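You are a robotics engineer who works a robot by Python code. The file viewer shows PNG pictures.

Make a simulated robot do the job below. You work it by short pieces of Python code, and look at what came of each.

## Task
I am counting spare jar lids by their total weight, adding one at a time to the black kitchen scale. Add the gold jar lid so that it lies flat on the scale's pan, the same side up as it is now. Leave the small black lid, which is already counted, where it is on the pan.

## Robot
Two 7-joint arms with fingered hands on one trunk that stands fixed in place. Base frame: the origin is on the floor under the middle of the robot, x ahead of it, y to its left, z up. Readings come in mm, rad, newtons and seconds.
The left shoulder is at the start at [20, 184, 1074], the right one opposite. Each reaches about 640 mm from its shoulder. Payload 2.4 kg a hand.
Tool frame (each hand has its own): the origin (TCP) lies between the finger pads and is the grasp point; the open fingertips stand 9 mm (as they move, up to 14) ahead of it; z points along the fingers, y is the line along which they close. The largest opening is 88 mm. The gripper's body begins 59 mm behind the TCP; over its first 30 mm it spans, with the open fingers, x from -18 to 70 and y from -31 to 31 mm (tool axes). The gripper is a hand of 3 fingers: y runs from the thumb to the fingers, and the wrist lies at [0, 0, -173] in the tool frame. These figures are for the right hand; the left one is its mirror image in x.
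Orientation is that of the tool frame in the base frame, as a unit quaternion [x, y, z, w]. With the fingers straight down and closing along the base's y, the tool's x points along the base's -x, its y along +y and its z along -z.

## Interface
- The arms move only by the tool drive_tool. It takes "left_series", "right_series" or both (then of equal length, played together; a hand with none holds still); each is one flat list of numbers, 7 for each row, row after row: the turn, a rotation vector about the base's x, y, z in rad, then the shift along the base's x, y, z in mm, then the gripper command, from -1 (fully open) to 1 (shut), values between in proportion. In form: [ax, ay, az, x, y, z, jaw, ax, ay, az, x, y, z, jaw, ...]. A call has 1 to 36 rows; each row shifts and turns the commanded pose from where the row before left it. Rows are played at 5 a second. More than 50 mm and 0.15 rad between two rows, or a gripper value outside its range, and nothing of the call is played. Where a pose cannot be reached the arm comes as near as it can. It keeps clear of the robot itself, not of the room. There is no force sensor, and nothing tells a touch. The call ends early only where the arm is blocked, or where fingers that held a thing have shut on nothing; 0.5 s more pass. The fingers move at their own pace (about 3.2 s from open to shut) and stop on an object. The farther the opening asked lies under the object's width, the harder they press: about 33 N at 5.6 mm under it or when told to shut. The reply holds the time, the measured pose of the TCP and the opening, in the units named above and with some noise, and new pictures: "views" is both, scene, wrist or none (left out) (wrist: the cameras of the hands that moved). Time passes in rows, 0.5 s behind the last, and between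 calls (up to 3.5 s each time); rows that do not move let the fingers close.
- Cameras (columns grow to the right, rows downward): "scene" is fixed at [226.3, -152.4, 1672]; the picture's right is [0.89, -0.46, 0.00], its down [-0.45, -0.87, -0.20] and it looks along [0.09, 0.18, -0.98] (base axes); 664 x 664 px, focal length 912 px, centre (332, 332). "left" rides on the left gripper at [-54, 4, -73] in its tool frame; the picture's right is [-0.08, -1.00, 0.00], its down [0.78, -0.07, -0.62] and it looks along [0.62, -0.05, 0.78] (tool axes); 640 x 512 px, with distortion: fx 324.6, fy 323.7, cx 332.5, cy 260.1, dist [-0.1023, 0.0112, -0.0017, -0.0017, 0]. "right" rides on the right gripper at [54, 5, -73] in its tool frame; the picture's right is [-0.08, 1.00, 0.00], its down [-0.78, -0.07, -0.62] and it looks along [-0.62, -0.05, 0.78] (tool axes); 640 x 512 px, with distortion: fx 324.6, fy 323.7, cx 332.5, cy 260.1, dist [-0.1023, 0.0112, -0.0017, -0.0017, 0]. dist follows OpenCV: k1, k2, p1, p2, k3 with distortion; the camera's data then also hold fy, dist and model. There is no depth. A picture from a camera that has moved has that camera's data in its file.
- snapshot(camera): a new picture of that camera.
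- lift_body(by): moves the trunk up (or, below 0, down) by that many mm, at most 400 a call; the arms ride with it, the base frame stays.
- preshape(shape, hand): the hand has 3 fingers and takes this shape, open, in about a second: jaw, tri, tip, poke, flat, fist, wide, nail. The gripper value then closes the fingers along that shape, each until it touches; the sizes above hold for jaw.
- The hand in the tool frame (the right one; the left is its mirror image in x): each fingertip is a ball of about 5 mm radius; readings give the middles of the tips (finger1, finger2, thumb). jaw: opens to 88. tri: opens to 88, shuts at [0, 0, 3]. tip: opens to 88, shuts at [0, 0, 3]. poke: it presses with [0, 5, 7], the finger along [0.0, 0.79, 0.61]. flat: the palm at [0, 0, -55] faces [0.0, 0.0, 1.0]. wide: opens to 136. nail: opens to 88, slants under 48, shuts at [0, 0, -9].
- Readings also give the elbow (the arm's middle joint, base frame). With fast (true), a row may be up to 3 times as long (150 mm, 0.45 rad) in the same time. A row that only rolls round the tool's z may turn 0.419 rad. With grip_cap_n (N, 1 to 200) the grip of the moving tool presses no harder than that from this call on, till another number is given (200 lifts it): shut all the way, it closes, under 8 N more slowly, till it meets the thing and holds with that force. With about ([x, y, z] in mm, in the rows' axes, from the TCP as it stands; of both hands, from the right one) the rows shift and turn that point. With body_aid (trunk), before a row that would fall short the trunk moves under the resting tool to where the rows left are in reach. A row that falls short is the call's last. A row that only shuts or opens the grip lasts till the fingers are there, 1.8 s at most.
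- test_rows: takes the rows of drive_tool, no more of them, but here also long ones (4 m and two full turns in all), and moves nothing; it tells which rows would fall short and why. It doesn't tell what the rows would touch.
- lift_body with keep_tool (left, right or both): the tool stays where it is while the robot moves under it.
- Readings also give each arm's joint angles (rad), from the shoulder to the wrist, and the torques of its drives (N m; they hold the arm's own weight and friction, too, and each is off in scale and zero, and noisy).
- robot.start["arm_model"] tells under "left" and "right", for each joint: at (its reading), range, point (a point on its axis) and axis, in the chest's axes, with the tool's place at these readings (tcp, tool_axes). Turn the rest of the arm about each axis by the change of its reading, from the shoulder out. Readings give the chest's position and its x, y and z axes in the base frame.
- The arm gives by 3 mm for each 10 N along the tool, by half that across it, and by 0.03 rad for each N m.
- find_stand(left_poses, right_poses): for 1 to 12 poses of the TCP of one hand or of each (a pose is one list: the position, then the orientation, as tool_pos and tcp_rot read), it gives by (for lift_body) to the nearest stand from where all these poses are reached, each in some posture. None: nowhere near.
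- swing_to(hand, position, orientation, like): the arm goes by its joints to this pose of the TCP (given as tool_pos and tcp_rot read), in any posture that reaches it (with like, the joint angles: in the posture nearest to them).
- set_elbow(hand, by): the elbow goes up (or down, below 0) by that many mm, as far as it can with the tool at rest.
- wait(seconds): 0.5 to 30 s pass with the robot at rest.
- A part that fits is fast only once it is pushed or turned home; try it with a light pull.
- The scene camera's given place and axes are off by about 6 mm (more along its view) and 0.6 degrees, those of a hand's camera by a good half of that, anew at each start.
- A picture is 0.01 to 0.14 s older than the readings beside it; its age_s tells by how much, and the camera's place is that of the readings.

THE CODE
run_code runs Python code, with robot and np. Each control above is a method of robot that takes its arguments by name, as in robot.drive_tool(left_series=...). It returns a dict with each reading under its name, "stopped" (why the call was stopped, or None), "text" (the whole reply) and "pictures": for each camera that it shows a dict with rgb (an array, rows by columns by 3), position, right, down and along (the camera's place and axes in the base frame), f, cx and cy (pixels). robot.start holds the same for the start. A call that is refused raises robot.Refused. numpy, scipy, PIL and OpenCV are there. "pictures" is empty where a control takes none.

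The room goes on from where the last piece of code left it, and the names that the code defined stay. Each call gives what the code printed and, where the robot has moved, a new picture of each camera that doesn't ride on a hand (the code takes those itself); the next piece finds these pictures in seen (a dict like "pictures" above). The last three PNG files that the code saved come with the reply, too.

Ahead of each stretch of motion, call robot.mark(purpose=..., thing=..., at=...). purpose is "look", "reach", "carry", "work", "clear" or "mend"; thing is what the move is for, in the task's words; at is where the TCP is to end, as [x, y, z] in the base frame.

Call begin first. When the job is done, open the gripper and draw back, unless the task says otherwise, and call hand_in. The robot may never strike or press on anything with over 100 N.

Request:
begin()

```text
The code runs in /workdir/runs/start0.
time_s: 0.0
left_tool_pos: [312.6, 91.8, 1012.9]
left_tcp_rot: [0.0, 1.0, 0.0, 0.0]
left_grip_width: 87.9
left_shape: jaw
left_fingertips: [[-7.7, 49.0, 2.7], [8.0, 49.0, 2.4], [0.0, -49.7, 2.7]]
left_joint angles: [2.815, -0.169, 0.23, 1.808, 0.099, -0.977, 1.789]
left_joint torques: [4.32, 1.62, -0.23, -2.27, 0.02, 0.05, -0.01]
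left_elbow: [120.5, 137.8, 1285.6]
right_tool_pos: [206.8, -395.4, 983.1]
right_tcp_rot: [0.0, 1.0, 0.0, 0.0]
right_grip_width: 87.9
right_shape: jaw
right_fingertips: [[7.8, 48.4, 4.0], [-7.5, 49.3, 4.5], [0.2, -49.7, 2.6]]
right_joint angles: [2.335, -0.091, -1.276, 1.997, -2.243, 1.136, -0.065]
right_joint torques: [4.8, -1.06, -1.93, -1.2, -0.08, -0.01, 0.0]
right_elbow: [198.8, -188.2, 1234.6]
trunk travel left (down, up): [-287.0, 543.0]
chest position: [0.7, -0.6, 1073.2]
chest axes: [[1.0, -0.0002, -0.0002], [0.0002, 1.0, 0.0001], [0.0002, -0.0001, 1.0]]
at 0 s; pictures: scene
```

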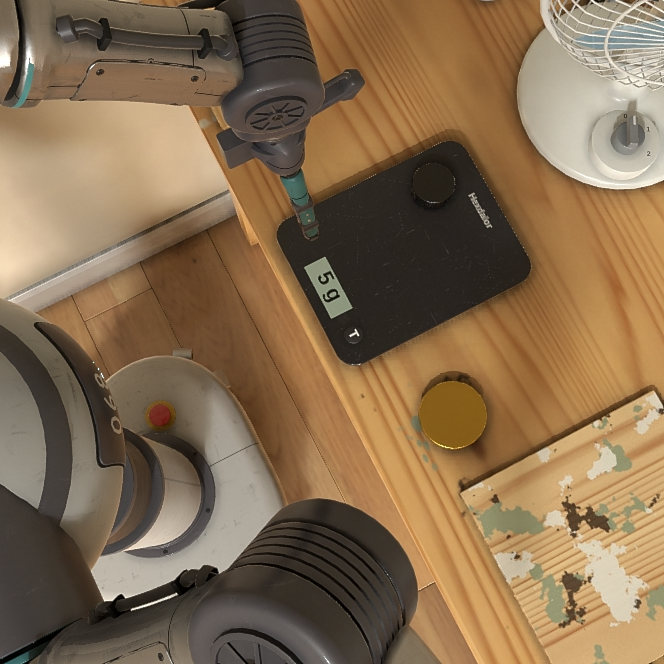

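```python
from PIL import Image
import cv2
print(robot.start.keys())
print(robot.start['text'])
P={}
for c in ['scene','left','right']:
    r=robot.snapshot(camera=c)
    p=r['pictures'][c]; P[c]=p
    print(c,{k:v for k,v in p.items() if k!='rgb'})
    im=Image.fromarray(p['rgb']); im=im.resize((im.width*2,im.height*2),Image.LANCZOS); im.save(c+'0.png')
print(robot.start['arm_model'])
```

```text
dict_keys(['stopped', 'text', 'time_s', 'left_tool_pos', 'left_tcp_rot', 'left_grip_width', 'left_shape', 'left_fingertips', 'left_joint angles', 'left_joint torques', 'left_elbow', 'right_tool_pos', 'right_tcp_rot', 'right_grip_width', 'right_shape', 'right_fingertips', 'right_joint angles', 'right_joint torques', 'right_elbow', 'trunk travel left (down, up)', 'chest position', 'chest axes', 'pictures', 'arm_model'])
time_s: 0.0
left_tool_pos: [312.6, 91.8, 1012.9]
left_tcp_rot: [0.0, 1.0, 0.0, 0.0]
left_grip_width: 87.9
left_shape: jaw
left_fingertips: [[-7.7, 49.0, 2.7], [8.0, 49.0, 2.4], [0.0, -49.7, 2.7]]
left_joint angles: [2.815, -0.169, 0.23, 1.808, 0.099, -0.977, 1.789]
left_joint torques: [4.32, 1.62, -0.23, -2.27, 0.02, 0.05, -0.01]
left_elbow: [120.5, 137.8, 1285.6]
right_tool_pos: [206.8, -395.4, 983.1]
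right_tcp_rot: [0.0, 1.0, 0.0, 0.0]
right_grip_width: 87.9
right_shape: jaw
right_fingertips: [[7.8, 48.4, 4.0], [-7.5, 49.3, 4.5], [0.2, -49.7, 2.6]]
right_joint angles: [2.335, -0.091, -1.276, 1.997, -2.243, 1.136, -0.065]
right_joint torques: [4.8, -1.06, -1.93, -1.2, -0.08, -0.01, 0.0]
right_elbow: [198.8, -188.2, 1234.6]
trunk travel left (down, up): [-287.0, 543.0]
chest position: [0.7, -0.6, 1073.2]
chest axes: [[1.0, -0.0002, -0.0002], [0.0002, 1.0, 0.0001], [0.0002, -0.0001, 1.0]]
scene {'position': array([ 226.3, -152.4, 1672. ]), 'right': array([ 0.8883, -0.4594,  0.    ]), 'down': array([-0.4502, -0.8706, -0.1985]), 'along': array([ 0.0912,  0.1764, -0.9801]), 'f': 912.2, 'cx': 332.0, 'cy': 332.0, 'age_s': 0.015}
left {'position': array([ 366.6,   97.2, 1085.6]), 'right': array([ 8.420e-02, -9.964e-01, -9.000e-04]), 'down': array([-0.7807, -0.0666,  0.6214]), 'along': array([-0.6192, -0.0516, -0.7835]), 'f': 324.6, 'cx': 332.5, 'cy': 260.1, 'fy': 323.7, 'dist': array([-0.1023,  0.0112, -0.0017, -0.0017,  0.    ]), 'model': 'radial', 'age_s': 0.03}
right {'position': array([ 153.8, -391.1, 1057.4]), 'right': array([ 8.370e-02,  9.965e-01, -6.000e-04]), 'down': array([ 0.7809, -0.0651,  0.6213]), 'along': array([ 0.6192, -0.0525, -0.7835]), 'f': 324.6, 'cx': 332.5, 'cy': 260.1, 'fy': 323.7, 'dist': array([-0.1023,  0.0112, -0.0017, -0.0017,  0.    ]), 'model': 'radial', 'age_s': 0.027}
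{'left': {'at': [2.81452, -0.16965, 0.23056, 1.80816, 0.09931, -0.97756, 1.78844], 'range': [[-1.15192, 2.96706], [-0.40143, 2.56563], [-2.56563, 2.56563], [0.03491, 2.51327], [-2.86234, 2.86234], [-2.00713, 2.00713], [-3.00197, 3.00197]], 'point': [[19.8, 123.3, 0.2], [19.8, 184.4, 0.2], [42.5, 172.3, 67.2], [119.3, 138.1, 214.4], [190.2, 119.8, 196.5], [311.7, 92.9, 112.6], [311.7, 92.9, 57.6]], 'axis': [[0.0, -1.0, 0.0001], [-0.947, 0.0, 0.3211], [-0.3165, 0.1688, -0.9335], [0.2691, 0.9596, 0.0823], [-0.8097, 0.1792, 0.5588], [-0.2161, -0.9764, 0.0], [-0.0002, 0.0, 1.0]], 'slides': [False, False, False, False, False, False, False], 'tcp': [311.8, 92.9, -60.5], 'tool_axes': [[-1.0, 0.0002, -0.0002], [0.0002, 1.0, 0.0], [0.0002, 0.0, -1.0]]}, 'right': {'at': [2.33525, -0.09163, -1.27636, 1.99666, -2.24345, 1.13638, -0.06388], 'range': [[-1.15192, 2.96706], [-0.40143, 2.56563], [-2.56563, 2.56563], [0.03491, 2.51327], [-2.86234, 2.86234], [-2.00713, 2.00713], [-3.00197, 3.00197]], 'point': [[19.8, -123.1, 0.2], [19.8, -184.2, 0.2], [71.3, -177.7, 49.7], [198.6, -187.3, 161.2], [214.6, -259.4, 146.4], [206.1, -395.4, 83.3], [206.2, -395.5, 28.3]], 'axis': [[0.0, -1.0, 0.0001], [0.6923, -0.0001, -0.7216], [0.7186, 0.0915, 0.6894], [0.6434, 0.2889, -0.709], [-0.0564, -0.9057, -0.4202], [0.998, -0.0628, 0.0013], [0.0012, -0.0009, -1.0]], 'slides': [False, False, False, False, False, False, False], 'tcp': [206.3, -395.6, -89.8], 'tool_axes': [[-1.0, -0.001, -0.0012], [-0.001, 1.0, -0.0009], [0.0012, -0.0009, -1.0]]}}
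at 0 s; pictures: scene0.png, left0.png, right0.png
```

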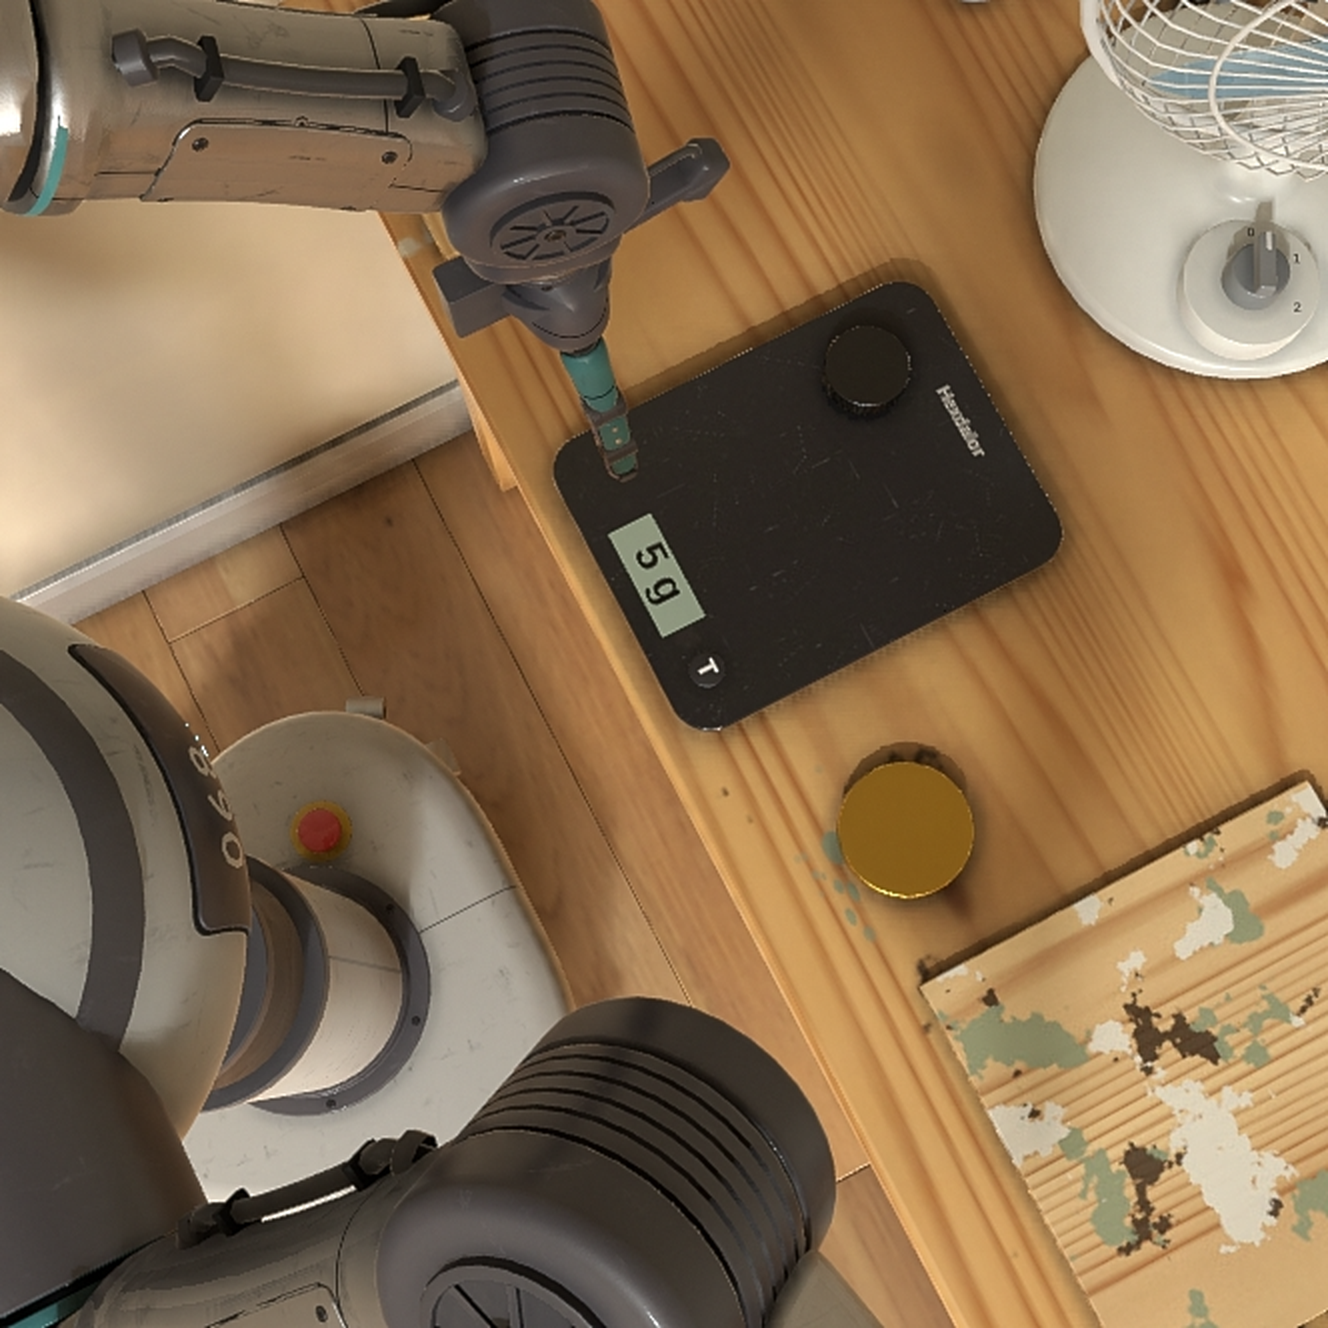

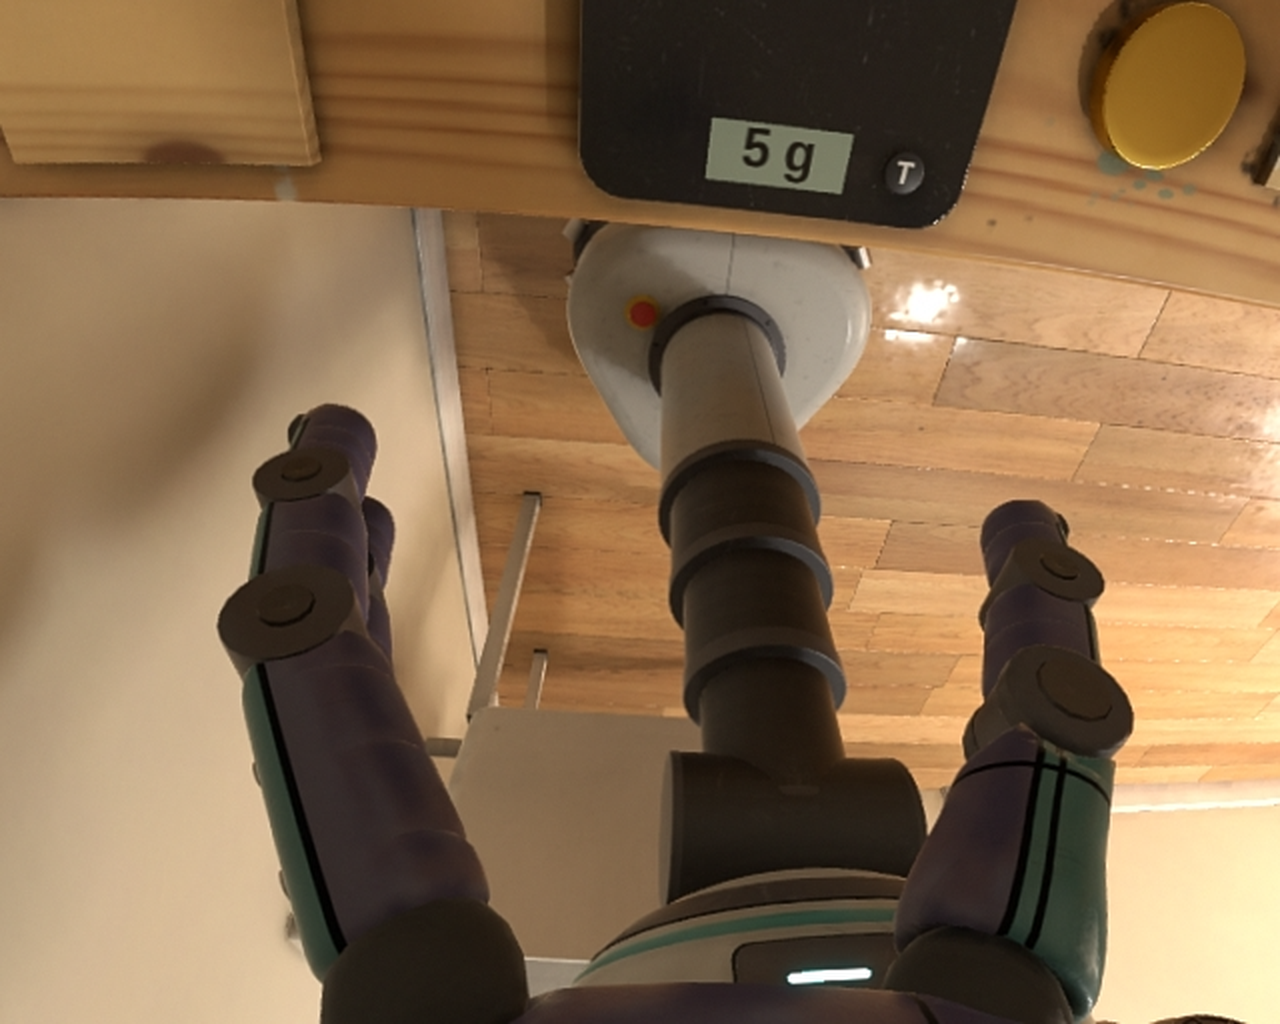

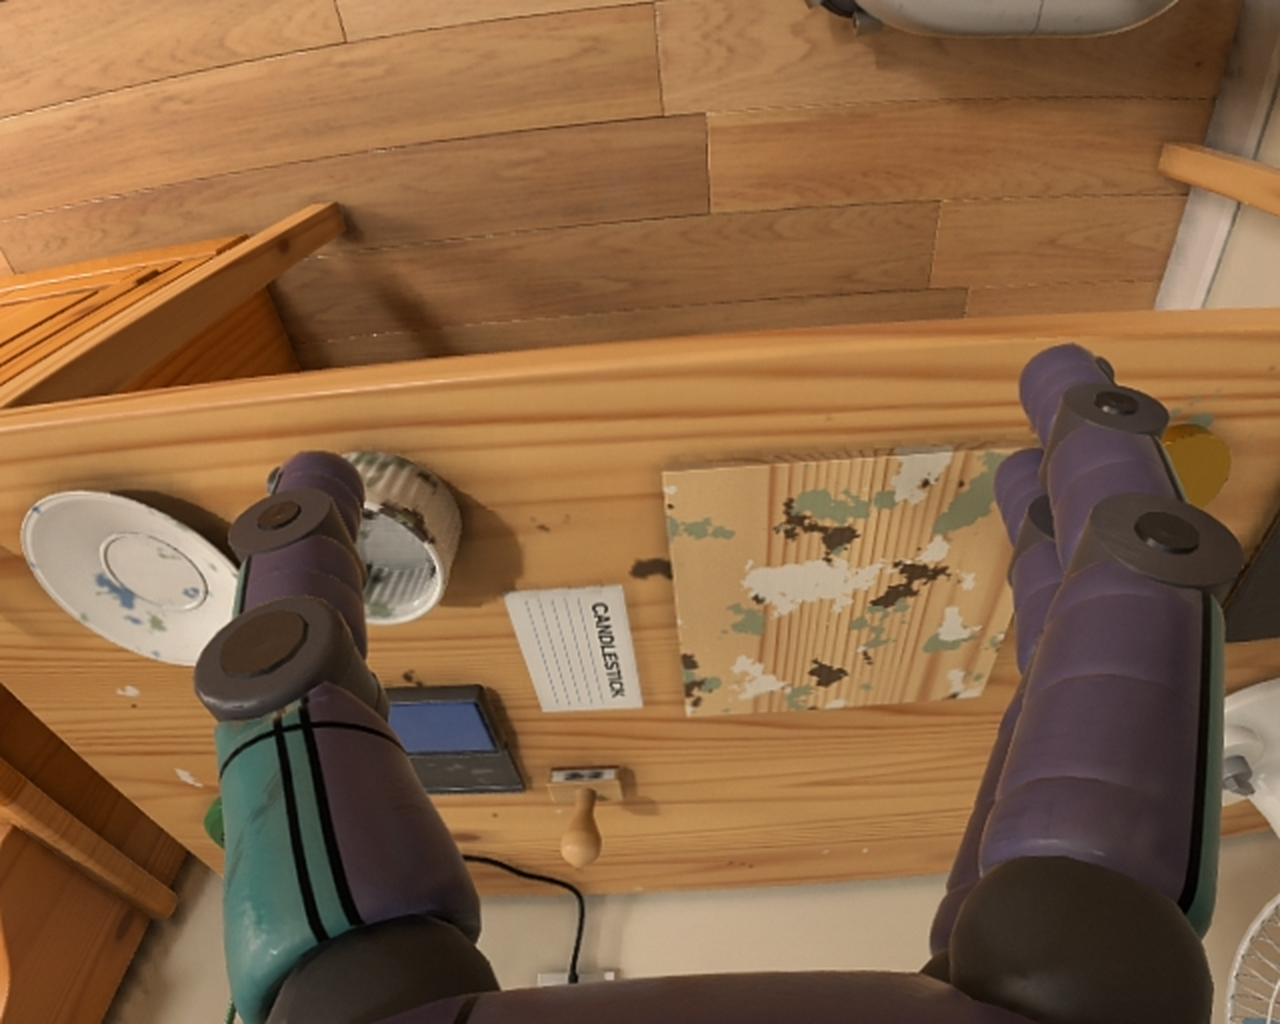

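```python
def ray(p,u,v):
    if 'dist' in p:
        K=np.array([[p['f'],0,p['cx']],[0,p['fy'],p['cy']],[0,0,1]])
        xy=cv2.undistortPointsIter(np.array([[[u,v]]],float),K,np.array(p['dist']),None,None,(3,100,1e-9))[0,0]
    else: xy=[(u-p['cx'])/p['f'],(v-p['cy'])/p['f']]
    d=xy[0]*p['right']+xy[1]*p['down']+p['along']
    return np.array(p['position'],float),d/np.linalg.norm(d)
def atz(p,u,v,z):
    o,d=ray(p,u,v); return o+d*(z-o[2])/d[2]
def tri(obs):
    A=np.zeros((3,3));b=np.zeros(3);R=[]
    for p,u,v in obs:
        o,d=ray(p,u,v);M=np.eye(3)-np.outer(d,d);A+=M;b+=M@o;R.append((o,M))
    x=np.linalg.solve(A,b)
    return x.round(1),[round(float(np.linalg.norm(M@(x-o))),1) for o,M in R]
def proj(p,X):
    X=np.atleast_2d(X)-p['position']
    c=np.stack([X@p['right'],X@p['down'],X@p['along']],1)
    K=np.array([[p['f'],0,p['cx']],[0,p.get('fy',p['f']),p['cy']],[0,0,1]])
    return cv2.projectPoints(c,np.zeros(3),np.zeros(3),K,np.array(p.get('dist',np.zeros(5))))[0][:,0]
def crop(p,x0,y0,x1,y1,s,name):
    Image.fromarray(p['rgb'][y0:y1,x0:x1]).resize(((x1-x0)*s,(y1-y0)*s),Image.BICUBIC).save(name)
S,L,Rr=P['scene'],P['left'],P['right']
for n,s,l in [('T',(707,668),(904,174)),('d1',(650,514),(712,118)),('d2',(704,616),(854,134)),('d3',(662,637),(842,194)),('d4',(608,534),(705,178)),('lid',(906,829),(1174,84))]:
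    print(n,tri([(S,s[0]/2,s[1]/2),(L,l[0]/2,l[1]/2)]))
print('board',tri([(S,921/2,988/2),(L,1266/2,186/2)]))
print('spot',tri([(S,725/2,792/2),(L,992/2,222/2)]))
print('spot',tri([(S,852/2,917/2),(L,1166/2,194/2)]))
print('board far',tri([(S,1308/2,781/2),(Rr,980/2,697/2)]))
crop(S,390,350,520,480,8,'a.png');crop(L,520,0,640,120,8,'b.png');crop(Rr,550,180,640,280,8,'c.png')
```

```text
T (array([326.8,  -5.9, 792.2]), [0.8, 0.8])
d1 (array([338.5,  76.9, 790.5]), [1.3, 1.3])
d2 (array([338.5,  18.3, 789.6]), [1.4, 1.4])
d3 (array([315. ,  18.2, 790. ]), [1.4, 1.4])
d4 (array([315.2,  77.3, 789.5]), [1.6, 1.6])
lid (array([ 378.1, -119.7,  778.9]), [1.2, 1.2])
board (array([ 347.3, -190.4,  777.1]), [0.8, 0.8])
spot (array([308.4, -62.1, 769.7]), [1.1, 1.1])
spot (array([ 334.4, -145. ,  769.8]), [0.4, 0.4])
board far (array([ 566.3, -189.9,  773.7]), [0.2, 0.2])
at 0 s; pictures: a.png, b.png, c.png
```

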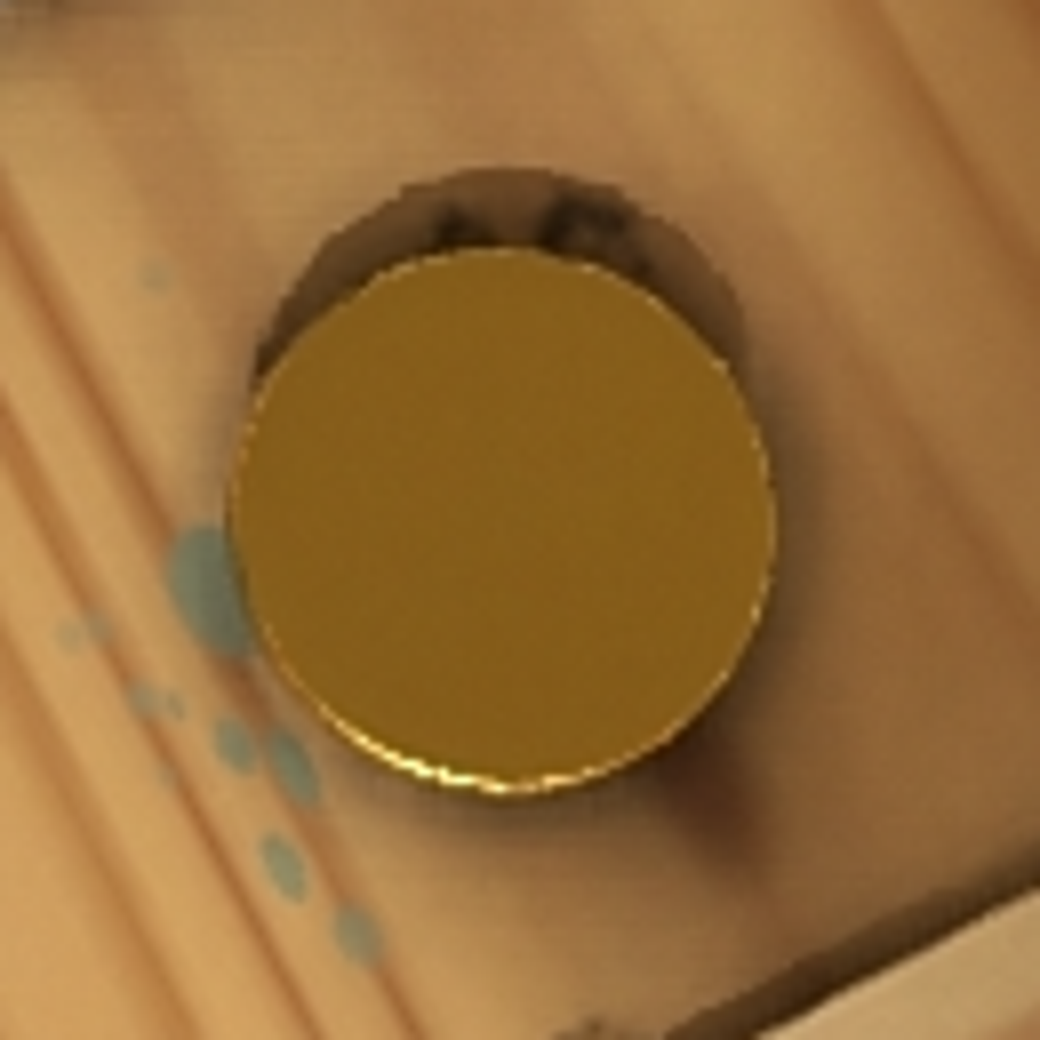

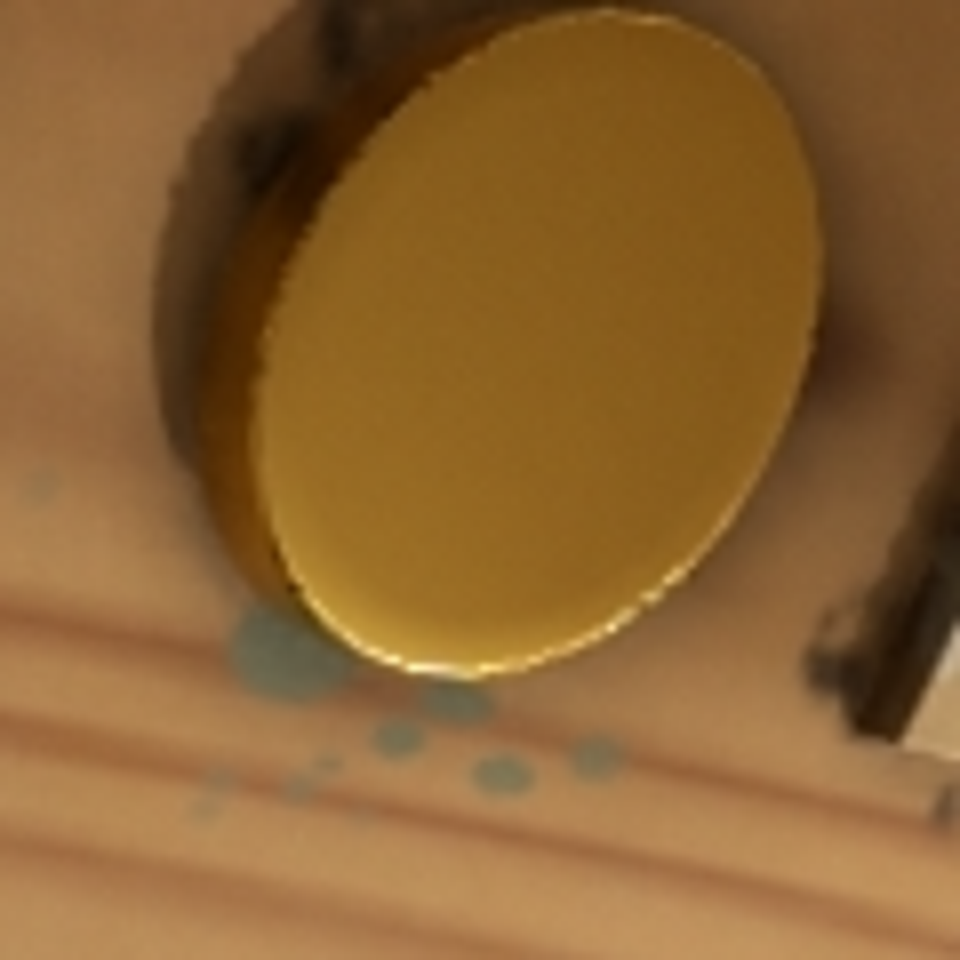

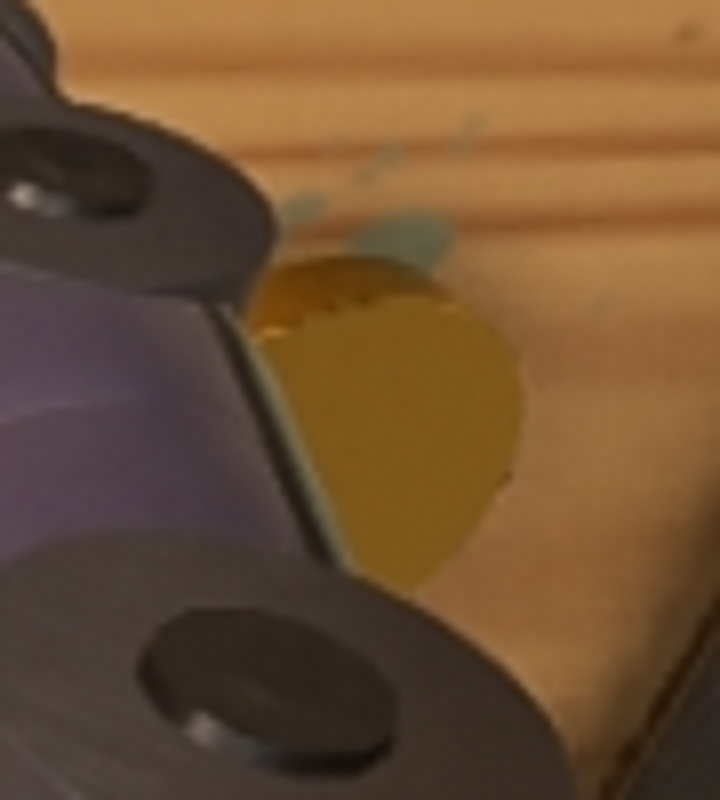

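```python
from scipy.optimize import least_squares
from scipy.spatial.transform import Rotation as Rot
def cs(x,y): return (390+x/8,350+y/8)
def cl(x,y): return (520+x/8,y/8)
def cr(x,y): return (550+x/8,180+y/8)
for s,l,r in [((283,867),(503,774),None),((357,935),(597,758),None),((235,745),(399,738),(303,208)),((153,275),(38,483),(600,305)),((68,635),(205,805),(460,140))]:
    ob=[(S,*cs(*s)),(L,*cl(*l))]
    print(tri(ob), tri(ob+[(Rr,*cr(*r))]) if r else None, tri([ob[1],(Rr,*cr(*r))]) if r else None, tri([ob[0],(Rr,*cr(*r))]) if r else None)
def circ(pts):
    pts=np.array(pts)[:,:2]
    r=least_squares(lambda q:np.linalg.norm(pts-q[:2],axis=1)-q[2],[*pts.mean(0),30]);return r.x.round(1),np.abs(r.fun).max().round(2)
sp=[(505,246),(650,292),(735,380),(777,520),(730,675),(640,762),(510,796),(370,755),(270,650),(230,510),(262,390),(360,285)]
lp=[(610,6),(740,52),(805,160),(825,270),(800,400),(730,530),(620,630),(460,680),(340,640),(275,550),(255,420),(280,280),(350,165),(440,72)]
for z in [776,779,782]:
    print(z,circ([atz(S,*cs(*q),z) for q in sp]),circ([atz(L,*cl(*q),z) for q in lp]))
lb=[(198,420),(205,340),(235,245),(208,520),(250,595)]
c=circ([atz(L,*cl(*q),780) for q in lp])[0]
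for z in [764,766,768,770,772]:
    print(z,[round(np.linalg.norm(atz(L,*cl(*q),z)[:2]-c[:2])-c[2],1) for q in lb])
for n,q in [('c1',(540,447)),('c2',(920,270)),('c3',(1075,558)),('c4',(697,743))]:
    print(n,atz(S,q[0]/2,q[1]/2,790).round(1))
print('black',atz(S,868/2,366/2,805),atz(S,911/2,366/2,805))
print('fan',atz(S,1035/2,200/2,785),atz(S,1100/2,325/2,785),atz(S,1082/2,20/2,950))
crop(S,260,120,550,380,4,'a.png')
```

```text
(array([ 334.2, -144.7,  769.7]), [0.7, 0.7]) None None None
(array([ 338.2, -156.1,  769.9]), [0.6, 0.6]) None None None
(array([ 336. , -128.9,  770.2]), [0.6, 0.6]) (array([ 335. , -129.4,  767.2]), [1.1, 2.0, 2.4]) (array([ 334.4, -130.2,  767.2]), [2.1, 2.1]) (array([ 334.9, -128. ,  764.8]), [1.2, 1.2])
(array([354.7, -73. , 771. ]), [0.8, 0.8]) (array([353.9, -73.6, 766.9]), [1.3, 2.2, 2.3]) (array([353.4, -74.5, 766.8]), [2.1, 2.1]) (array([353.9, -71.7, 764.2]), [1.1, 1.1])
(array([ 324.5, -107.7,  769.9]), [1.0, 1.0]) (array([ 324.2, -108.6,  766.8]), [1.4, 1.6, 0.9]) (array([ 324.2, -109.6,  766.8]), [1.0, 1.0]) (array([ 324.3, -107.2,  764.6]), [0.2, 0.2])
776 (array([ 377.3, -119.7,   33.6]), np.float64(0.36)) (array([ 377.3, -124. ,   33.4]), np.float64(0.75))
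779 (array([ 376.8, -119.8,   33.5]), np.float64(0.36)) (array([ 377.2, -121.8,   33.1]), np.float64(0.74))
782 (array([ 376.3, -119.9,   33.4]), np.float64(0.36)) (array([ 377.1, -119.7,   32.7]), np.float64(0.73))
764 [np.float64(-2.6), np.float64(-2.6), np.float64(-2.3), np.float64(-1.5), np.float64(-0.9)]
766 [np.float64(-1.6), np.float64(-1.4), np.float64(-1.2), np.float64(-0.7), np.float64(-0.4)]
768 [np.float64(-0.5), np.float64(-0.2), np.float64(-0.0), np.float64(0.1), np.float64(0.1)]
770 [np.float64(0.6), np.float64(0.9), np.float64(1.1), np.float64(1.0), np.float64(0.6)]
772 [np.float64(1.7), np.float64(2.1), np.float64(2.3), np.float64(1.9), np.float64(1.2)]
c1 [304.1 134.5 790. ]
c2 [520.9 129.9 790. ]
c3 [515.4 -39.9 790. ]
c4 [304.6 -36.1 790. ]
black [467.88380712  92.08591337 805.        ] [487.03813562  82.17991482 805.        ]
fan [594.92870292 138.0445363  785.        ] [590.36828057  62.36989975 785.        ] [586.20989014 147.86198897 950.        ]
at 0 s; pictures: a.png
```

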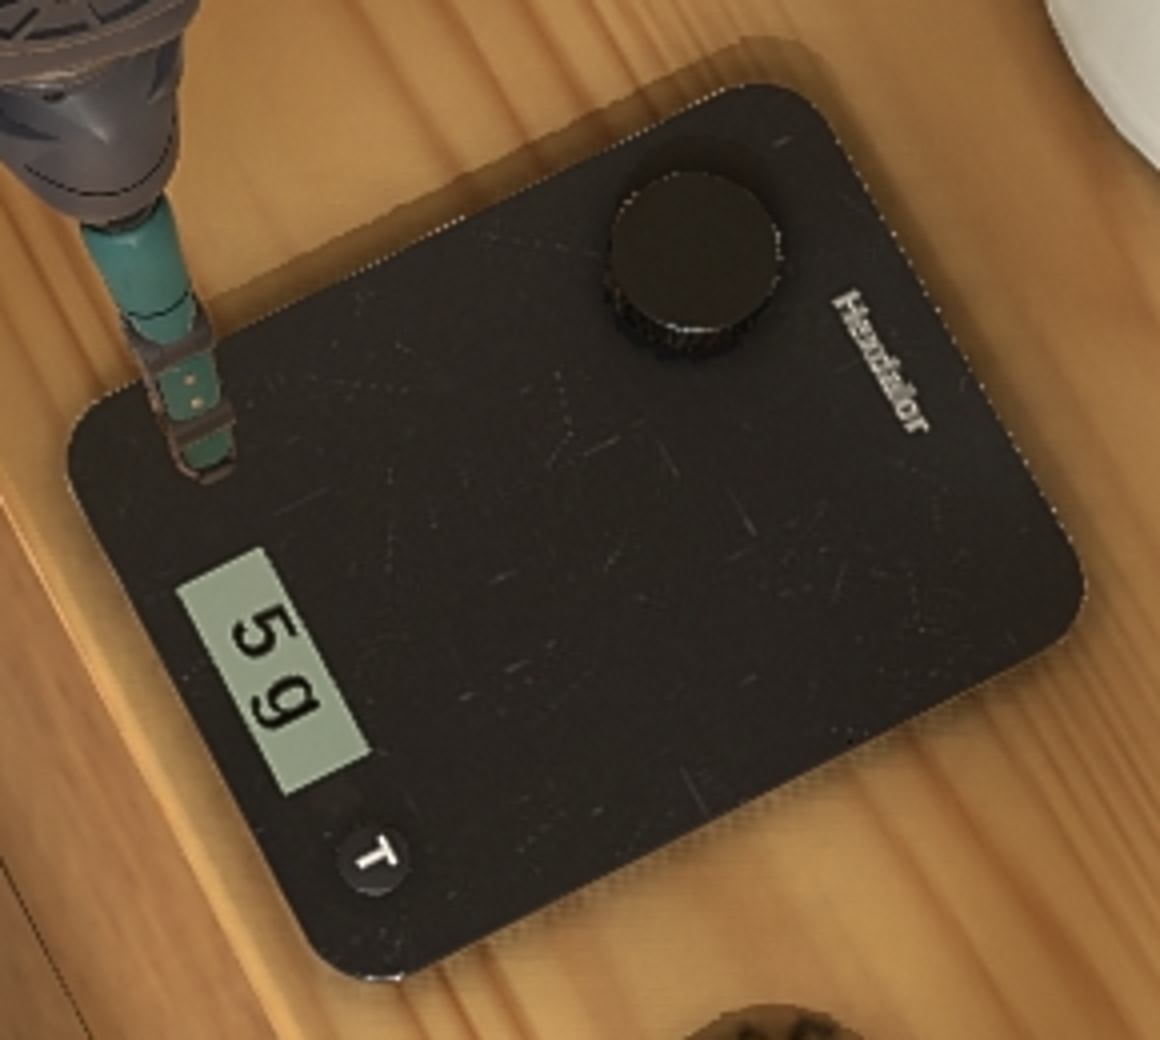

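```python
def bez(ctrl,n,ease=True):
    ctrl=np.array(ctrl,float); t=np.linspace(0,1,400)
    from math import comb
    m=len(ctrl)-1
    c=sum(comb(m,i)*(t**i*(1-t)**(m-i))[:,None]*ctrl[i] for i in range(m+1))
    s=np.r_[0,np.cumsum(np.linalg.norm(np.diff(c,axis=0),axis=1))]
    u=np.linspace(0,1,n+1)
    if ease: u=0.25*u+0.75*(0.5-0.5*np.cos(np.pi*u))
    return np.stack([np.interp(u*s[-1],s,c[:,k]) for k in range(3)],1),u
def rows(ctrl,n,jaw,rot=(0,0,0)):
    pts,u=bez(ctrl,n); d=np.diff(pts,axis=0); du=np.diff(u)
    return [float(v) for i in range(n) for v in [*(np.array(rot)*du[i]),*d[i],jaw]]
p0=np.array(robot.start['right_tool_pos'])
pre=np.array([377,-120,835.])
for tgt in [(408,25),(405,15),(411,40)]:
    W=[p0,pre,[377,-120,781],[377,-120,830],[*tgt,830],[*tgt,802],[*tgt,860],[370,-150,920]]
    ser=[float(v) for d in np.diff(np.array(W,float),axis=0) for v in [0,0,0,*d,-1]]
    print(tgt,robot.test_rows(right_series=ser)['text'])
```

```text
(408, 25) right hand would fall short: row 4, 5, 6, 7 (row 4: joint 2, 5 at its end (1 is at the shoulder); short by 80.0 mm and 0.0 rad; another posture of the arm reaches the last pose; with body_aid the robot looks for a place from which the rows are in reach)
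right fingertips at the last pose, as now bent (base frame): [[362.0, -101.0, 917.0], [378.0, -101.0, 917.0], [370.0, -200.0, 918.0]]
(405, 15) right hand would fall short: row 4, 5, 6, 7 (row 4: joint 2, 5 at its end (1 is at the shoulder); short by 70.0 mm and 0.0 rad; another posture of the arm reaches the last pose; with body_aid the robot looks for a place from which the rows are in reach)
right fingertips at the last pose, as now bent (base frame): [[362.0, -101.0, 917.0], [378.0, -101.0, 917.0], [370.0, -200.0, 918.0]]
(411, 40) right hand would fall short: row 4, 5, 6, 7 (row 4: joint 2, 5 at its end (1 is at the shoulder); short by 94.0 mm and 0.017 rad; another posture of the arm reaches the last pose; with body_aid the robot looks for a place from which the rows are in reach)
right fingertips at the last pose, as now bent (base frame): [[362.0, -101.0, 917.0], [378.0, -101.0, 917.0], [370.0, -200.0, 918.0]]
at 0 s; pictures: scene
```

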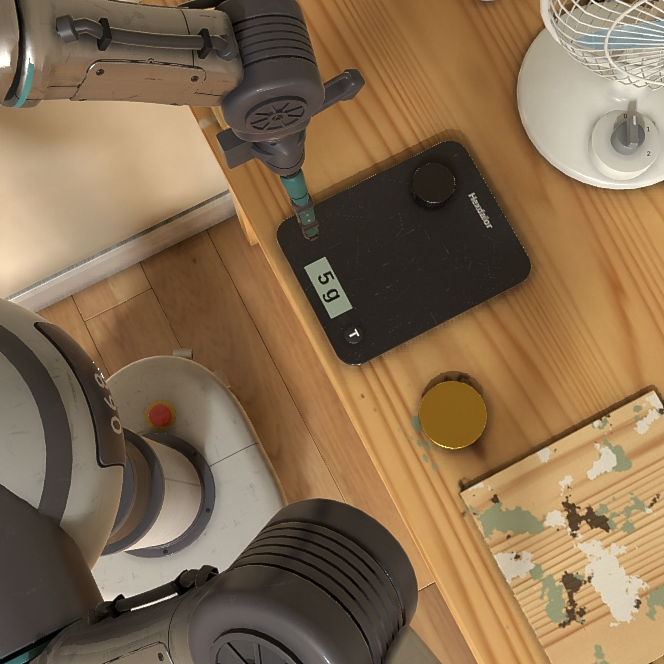

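```python
AM=robot.start['arm_model']; CH=np.array(robot.start['chest position'])
def fk(h,q,dz=0):
    m=AM[h]; R=np.eye(3); t=np.zeros(3); pts=[]
    for i in range(7):
        a=np.array(m['axis'][i]);a=a/np.linalg.norm(a);p=np.array(m['point'][i])
        pts.append(R@p+t)
        Ri=Rot.from_rotvec(a*(q[i]-m['at'][i])).as_matrix()
        t=t+R@(p-Ri@p); R=R@Ri
    off=CH+[0,0,dz]
    return R@np.array(m['tcp'])+t+off, R@np.array(m['tool_axes']).T, np.array(pts)+off
R0=np.diag([-1.,1,-1])
def Ry(yaw): return Rot.from_euler('z',yaw).as_matrix()@R0
def ik(h,p,R,q0,dz=0,w=0.02):
    rg=np.array(AM[h]['range'])
    def f(q):
        a,b,_=fk(h,q,dz); return np.r_[a-p,200*Rot.from_matrix(b@R.T).as_rotvec(),w*(q-q0)]
    r=least_squares(f,np.clip(q0,rg[:,0]+.031,rg[:,1]-.031),bounds=(rg[:,0]+.03,rg[:,1]-.03),max_nfev=60)
    return r.x,np.linalg.norm(r.fun[:6])
rng=np.random.default_rng(0)
np.set_printoptions(suppress=True,linewidth=160)
for h in ['right','left']:
  rg=np.array(AM[h]['range'])
  for p in [(377,-120,781),(405,15,802)]:
    print(h,p); out=[]
    for k in range(25):
        q,e=ik(h,np.array(p),R0,rng.uniform(rg[:,0],rg[:,1]))
        out.append((e,q))
    print(' best',min(e for e,q in out))
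    for e,q in sorted([o for o in out if o[0]<1],key=lambda o:o[1][2]): print('  ',q.round(2),fk(h,q)[2][3].round())
print(robot.find_stand(right_poses=[[377,-120,781,0,1,0,0],[405,15,802,0,1,0,0],[405,15,840,0,1,0,0]])['text'])
print(robot.find_stand(left_poses=[[377,-120,781,0,1,0,0],[405,15,802,0,1,0,0]])['text'])
```

```text
right (377, -120, 781)
 best 1.080532940307586e-05
   [ 1.94 -0.2   0.02  1.43  0.11 -0.51 -1.47] [ 248. -136. 1134.]
   [ 1.94 -0.14  0.11  1.43 -0.1  -0.51 -1.32] [ 251. -150. 1134.]
   [1.9  0.05 0.34 1.43 2.49 0.58 2.2 ] [ 255. -189. 1127.]
   [1.88 0.1  0.41 1.43 2.37 0.62 2.27] [ 256. -199. 1123.]
   [1.86 0.14 0.46 1.43 2.29 0.65 2.32] [ 256. -206. 1119.]
   [1.84 0.17 0.51 1.43 2.21 0.68 2.36] [ 256. -213. 1115.]
   [ 1.84  0.18  0.52  1.43 -0.95 -0.69 -0.77] [ 256. -215. 1114.]
   [ 1.76  0.29  0.7   1.43 -1.18 -0.82 -0.67] [ 254. -237. 1098.]
   [ 1.75  0.3   0.72  1.43 -1.2  -0.83 -0.66] [ 254. -239. 1096.]
   [ 1.63  0.4   0.94  1.43 -1.41 -0.98 -0.61] [ 250. -258. 1073.]
   [ 1.58  0.43  1.04  1.43 -1.48 -1.05 -0.6 ] [ 247. -265. 1062.]
   [ 1.51  0.46  1.15  1.43 -1.56 -1.12 -0.59] [ 244. -270. 1050.]
   [ 1.4   0.5   1.33  1.43 -1.68 -1.23 -0.6 ] [ 239. -277. 1030.]
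   [1.34 0.51 1.42 1.43 1.4  1.29 2.53] [ 235. -279. 1019.]
   [1.24 0.51 1.58 1.43 1.3  1.38 2.51] [ 230. -280. 1002.]
   [1.22 0.51 1.62 1.43 1.28 1.4  2.51] [ 228. -280.  998.]
   [ 0.92  0.44  2.09  1.43 -2.17 -1.67 -0.76] [ 209. -265.  948.]
right (405, 15, 802)
 best 3.9672739362640064e-05
   [ 1.7  -0.31  0.5   0.8  -0.55 -0.99 -0.87] [ 246. -101. 1079.]
   [ 1.67 -0.26  0.62  0.8   2.43  1.02  2.32] [ 249. -108. 1074.]
   [ 1.65 -0.24  0.67  0.8   2.36  1.04  2.35] [ 250. -111. 1072.]
   [ 1.61 -0.19  0.83  0.8   2.17  1.09  2.4 ] [ 252. -120. 1064.]
   [ 1.52 -0.14  1.07  0.8   1.9   1.19  2.45] [ 254. -130. 1050.]
   [ 1.51 -0.13  1.11  0.8  -1.29 -1.21 -0.68] [ 253. -131. 1047.]
   [ 1.4  -0.09  1.37  0.8   1.58  1.32  2.48] [ 252. -137. 1029.]
   [ 1.39 -0.09  1.4   0.8  -1.59 -1.33 -0.67] [ 252. -137. 1027.]
   [ 1.32 -0.08  1.57  0.8   1.37  1.41  2.47] [ 249. -139. 1015.]
   [ 1.27 -0.09  1.7   0.8  -1.89 -1.47 -0.69] [ 247. -138. 1006.]
left (377, -120, 781)
 best 22.664928590856587
left (405, 15, 802)
 best 1.867058697806571e-05
   [ 1.82 -0.37  0.16  0.97 -0.09 -0.84  2.03] [ 241.   93. 1104.]
   [ 1.81 -0.31  0.27  0.97 -0.26 -0.85  2.11] [ 245.  103. 1102.]
   [ 1.74 -0.16  0.59  0.97  2.42  0.93 -0.82] [ 255.  131. 1091.]
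   [ 1.73 -0.16  0.61  0.97  2.4   0.94 -0.82] [ 255.  132. 1090.]
   [ 1.65 -0.07  0.84  0.97 -1.02 -1.04  2.42] [ 259.  149. 1076.]
   [ 1.53  0.02  1.13  0.97  1.8   1.18 -0.65] [ 259.  164. 1053.]
   [ 1.39  0.06  1.43  0.97  1.51  1.34 -0.64] [ 256.  172. 1027.]
   [ 1.29  0.06  1.64  0.97 -1.83 -1.45  2.49] [ 252.  173. 1008.]
   [ 1.28  0.06  1.66  0.97  1.29  1.46 -0.66] [ 251.  173. 1006.]
   [ 1.23  0.06  1.75  0.97  1.21  1.51 -0.67] [249. 172. 998.]
   [ 1.2   0.05  1.81  0.97  1.14  1.54 -0.69] [247. 170. 993.]
by: -100.0
by: None
at 0 s; pictures: scene
```

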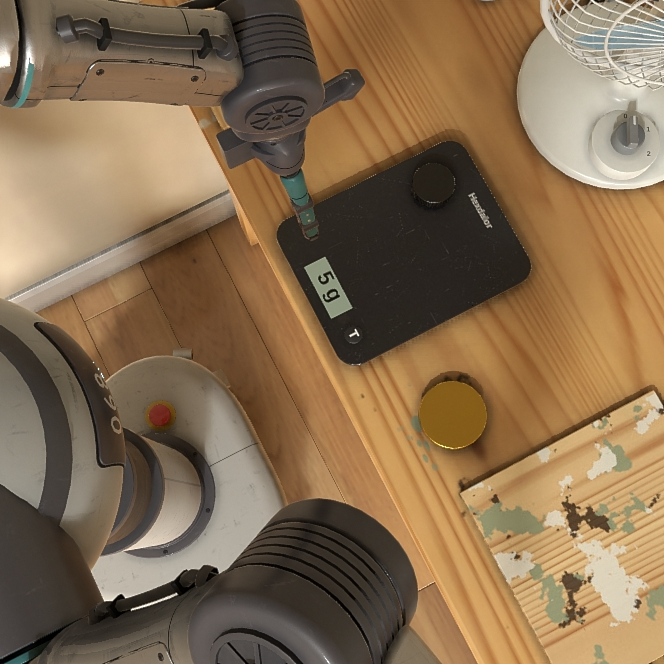

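```python
for p in [(377,-120,781),(377,-120,840),(405,15,802),(405,15,820),(405,15,840),(395,10,802),(395,10,825),(400,25,802),(410,30,802),(420,5,802)]:
    print(p,robot.find_stand(right_poses=[[*p,0,1,0,0]])['text'])
q0=np.array(robot.start['right_joint angles'])
for g in [[1.95,-0.1,.15,1.45,-.2,-.6,-1.3],[1.95,.1,.4,1.45,-.7,-.7,-.9],[1.85,.25,.65,1.45,-1.1,-.85,-.7]]:
    q1,e=ik('right',np.array([377,-120,850.]),R0,np.array(g))
    print(q1.round(2),e)
    for t in np.linspace(0,1,9):
        a,b,pts=fk('right',q0+(q1-q0)*t); print('  ',a.round(),b[:,2].round(2),b[:,1].round(2),pts[3].round())
```

```text
(377, -120, 781) by: -100.0
(377, -120, 840) by: 0.0
(405, 15, 802) by: -100.0
(405, 15, 820) by: -100.0
(405, 15, 840) by: 0.0
(395, 10, 802) by: -100.0
(395, 10, 825) by: -100.0
(400, 25, 802) by: -100.0
(410, 30, 802) by: None
(420, 5, 802) by: None
[ 2.15  0.01  0.28  1.55 -0.4  -0.66 -1.1 ] 9.58389666665082e-05
   [ 207. -396.  983.] [ 0. -0. -1.] [-0.  1. -0.] [ 199. -188. 1234.]
   [ 275. -401.  955.] [ 0.18 -0.1  -0.98] [-0.15  0.98 -0.13] [ 206. -189. 1226.]
   [ 337. -390.  933.] [ 0.34 -0.17 -0.93] [-0.21  0.95 -0.25] [ 212. -190. 1219.]
   [ 386. -369.  916.] [ 0.45 -0.22 -0.87] [-0.19  0.92 -0.33] [ 218. -189. 1211.]
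   [ 418. -340.  899.] [ 0.49 -0.26 -0.83] [-0.12  0.92 -0.37] [ 222. -188. 1204.]
   [ 432. -302.  881.] [ 0.47 -0.29 -0.84] [-0.05  0.94 -0.35] [ 227. -186. 1198.]
   [ 429. -254.  862.] [ 0.37 -0.26 -0.89] [-0.    0.96 -0.28] [ 230. -185. 1192.]
   [ 409. -193.  849.] [ 0.21 -0.17 -0.96] [ 0.02  0.99 -0.17] [ 233. -183. 1187.]
   [ 377. -120.  850.] [-0. -0. -1.] [-0.  1.  0.] [ 235. -181. 1183.]
[ 2.07  0.19  0.5   1.55 -0.8  -0.78 -0.84] 5.4477924217950476e-05
   [ 207. -396.  983.] [ 0. -0. -1.] [-0.  1. -0.] [ 199. -188. 1234.]
   [ 267. -398.  944.] [ 0.13 -0.08 -0.99] [-0.15  0.98 -0.1 ] [ 208. -194. 1224.]
   [ 324. -384.  910.] [ 0.26 -0.13 -0.96] [-0.22  0.96 -0.19] [ 215. -199. 1214.]
   [ 370. -357.  883.] [ 0.36 -0.16 -0.92] [-0.22  0.94 -0.25] [ 222. -203. 1204.]
   [ 401. -322.  862.] [ 0.41 -0.19 -0.89] [-0.17  0.94 -0.28] [ 227. -207. 1195.]
   [ 417. -281.  846.] [ 0.4  -0.21 -0.89] [-0.1   0.96 -0.27] [ 231. -209. 1187.]
   [ 417. -233.  836.] [ 0.32 -0.19 -0.93] [-0.04  0.98 -0.21] [ 235. -212. 1179.]
   [ 403. -179.  836.] [ 0.19 -0.12 -0.97] [-0.    0.99 -0.13] [ 237. -215. 1173.]
   [ 377. -120.  850.] [-0. -0. -1.] [-0.  1.  0.] [ 239. -218. 1168.]
[ 1.96  0.34  0.74  1.55 -1.09 -0.94 -0.68] 4.0689319881321616e-05
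   [ 207. -396.  983.] [ 0. -0. -1.] [-0.  1. -0.] [ 199. -188. 1234.]
   [ 262. -396.  932.] [ 0.08 -0.07 -0.99] [-0.16  0.98 -0.08] [ 210. -198. 1221.]
   [ 313. -377.  887.] [ 0.19 -0.1  -0.98] [-0.25  0.96 -0.15] [ 219. -207. 1207.]
   [ 355. -343.  851.] [ 0.28 -0.12 -0.95] [-0.26  0.94 -0.2 ] [ 227. -215. 1194.]
   [ 385. -302.  827.] [ 0.34 -0.14 -0.93] [-0.23  0.95 -0.22] [ 232. -222. 1181.]
   [ 402. -256.  814.] [ 0.34 -0.15 -0.93] [-0.16  0.96 -0.21] [ 237. -228. 1170.]
   [ 404. -210.  812.] [ 0.28 -0.14 -0.95] [-0.08  0.98 -0.17] [ 240. -235. 1160.]
   [ 395. -163.  824.] [ 0.16 -0.09 -0.98] [-0.03  0.99 -0.1 ] [ 241. -241. 1151.]
   [ 377. -120.  850.] [-0. -0. -1.] [-0.  1.  0.] [ 242. -249. 1143.]
at 0 s; pictures: scene
```

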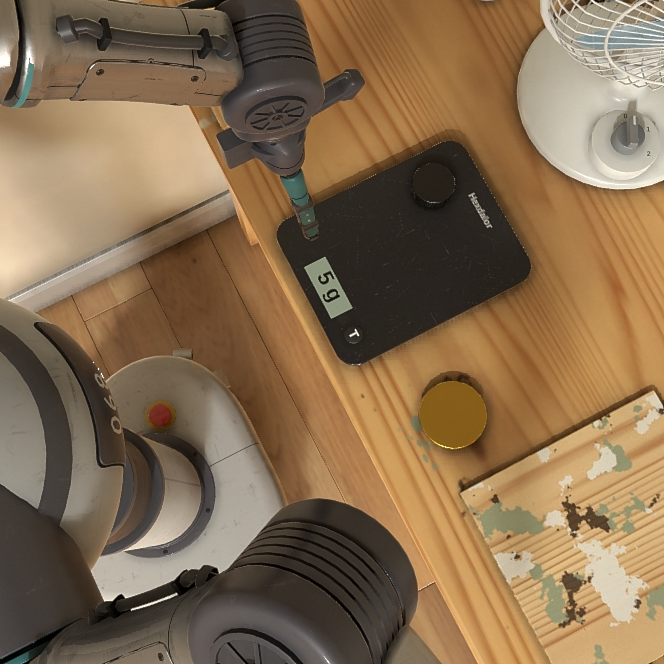

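```python
q1,e=ik('right',np.array([377,-120,855.]),R0,np.array([2.13,.05,.33,1.55,-.5,-.7,-1.0]))
robot.mark(purpose='reach',thing='gold jar lid',at=[377,-120,781])
r=robot.swing_to(hand='right',position=[377,-120,855],orientation=[0,1,0,0],like=[float(x) for x in q1])
print(r['text'])
s=robot.snapshot(camera='right'); R1=s['pictures']['right']; print({k:v for k,v in R1.items() if k!='rgb'})
crop(R1,0,0,640,512,2,'a.png')
```

```text
time_s: 2.7
left_tool_pos: [312.9, 91.8, 1012.6]
left_tcp_rot: [0.0, 1.0, 0.0, 0.0]
left_grip_width: 87.9
left_shape: jaw
left_fingertips: [[-7.7, 49.0, 2.7], [8.0, 49.0, 2.4], [0.0, -49.7, 2.7]]
left_joint angles: [2.812, -0.171, 0.23, 1.806, 0.099, -0.977, 1.789]
left_joint torques: [4.75, 1.82, -0.25, -2.43, 0.01, 0.02, -0.01]
left_elbow: [120.5, 137.8, 1285.6]
right_tool_pos: [376.2, -120.0, 854.7]
right_tcp_rot: [-0.002, 1.0, 0.0, 0.001]
right_grip_width: 87.9
right_shape: jaw
right_fingertips: [[7.8, 48.4, 4.0], [-7.5, 49.3, 4.5], [0.2, -49.7, 2.6]]
right_joint angles: [2.149, 0.058, 0.332, 1.552, -0.499, -0.691, -1.037]
right_joint torques: [7.0, 0.57, 0.79, -1.12, -0.13, 0.06, 0.03]
right_elbow: [234.1, -191.5, 1184.2]
trunk travel left (down, up): [-287.0, 543.0]
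chest position: [0.8, -0.5, 1073.3]
chest axes: [[1.0, 0.0, -0.0003], [0.0, 1.0, 0.0], [0.0003, 0.0, 1.0]]
{'position': array([ 325.3, -115.8,  929.3]), 'right': array([ 0.0818,  0.9966, -0.0029]), 'down': array([ 0.7797, -0.0622,  0.6231]), 'along': array([ 0.6209, -0.0534, -0.7821]), 'f': 324.6, 'cx': 332.5, 'cy': 260.1, 'fy': 323.7, 'dist': array([-0.1023,  0.0112, -0.0017, -0.0017,  0.    ]), 'model': 'radial', 'age_s': 0.031}
at 3 s; pictures: scene, a.png
```

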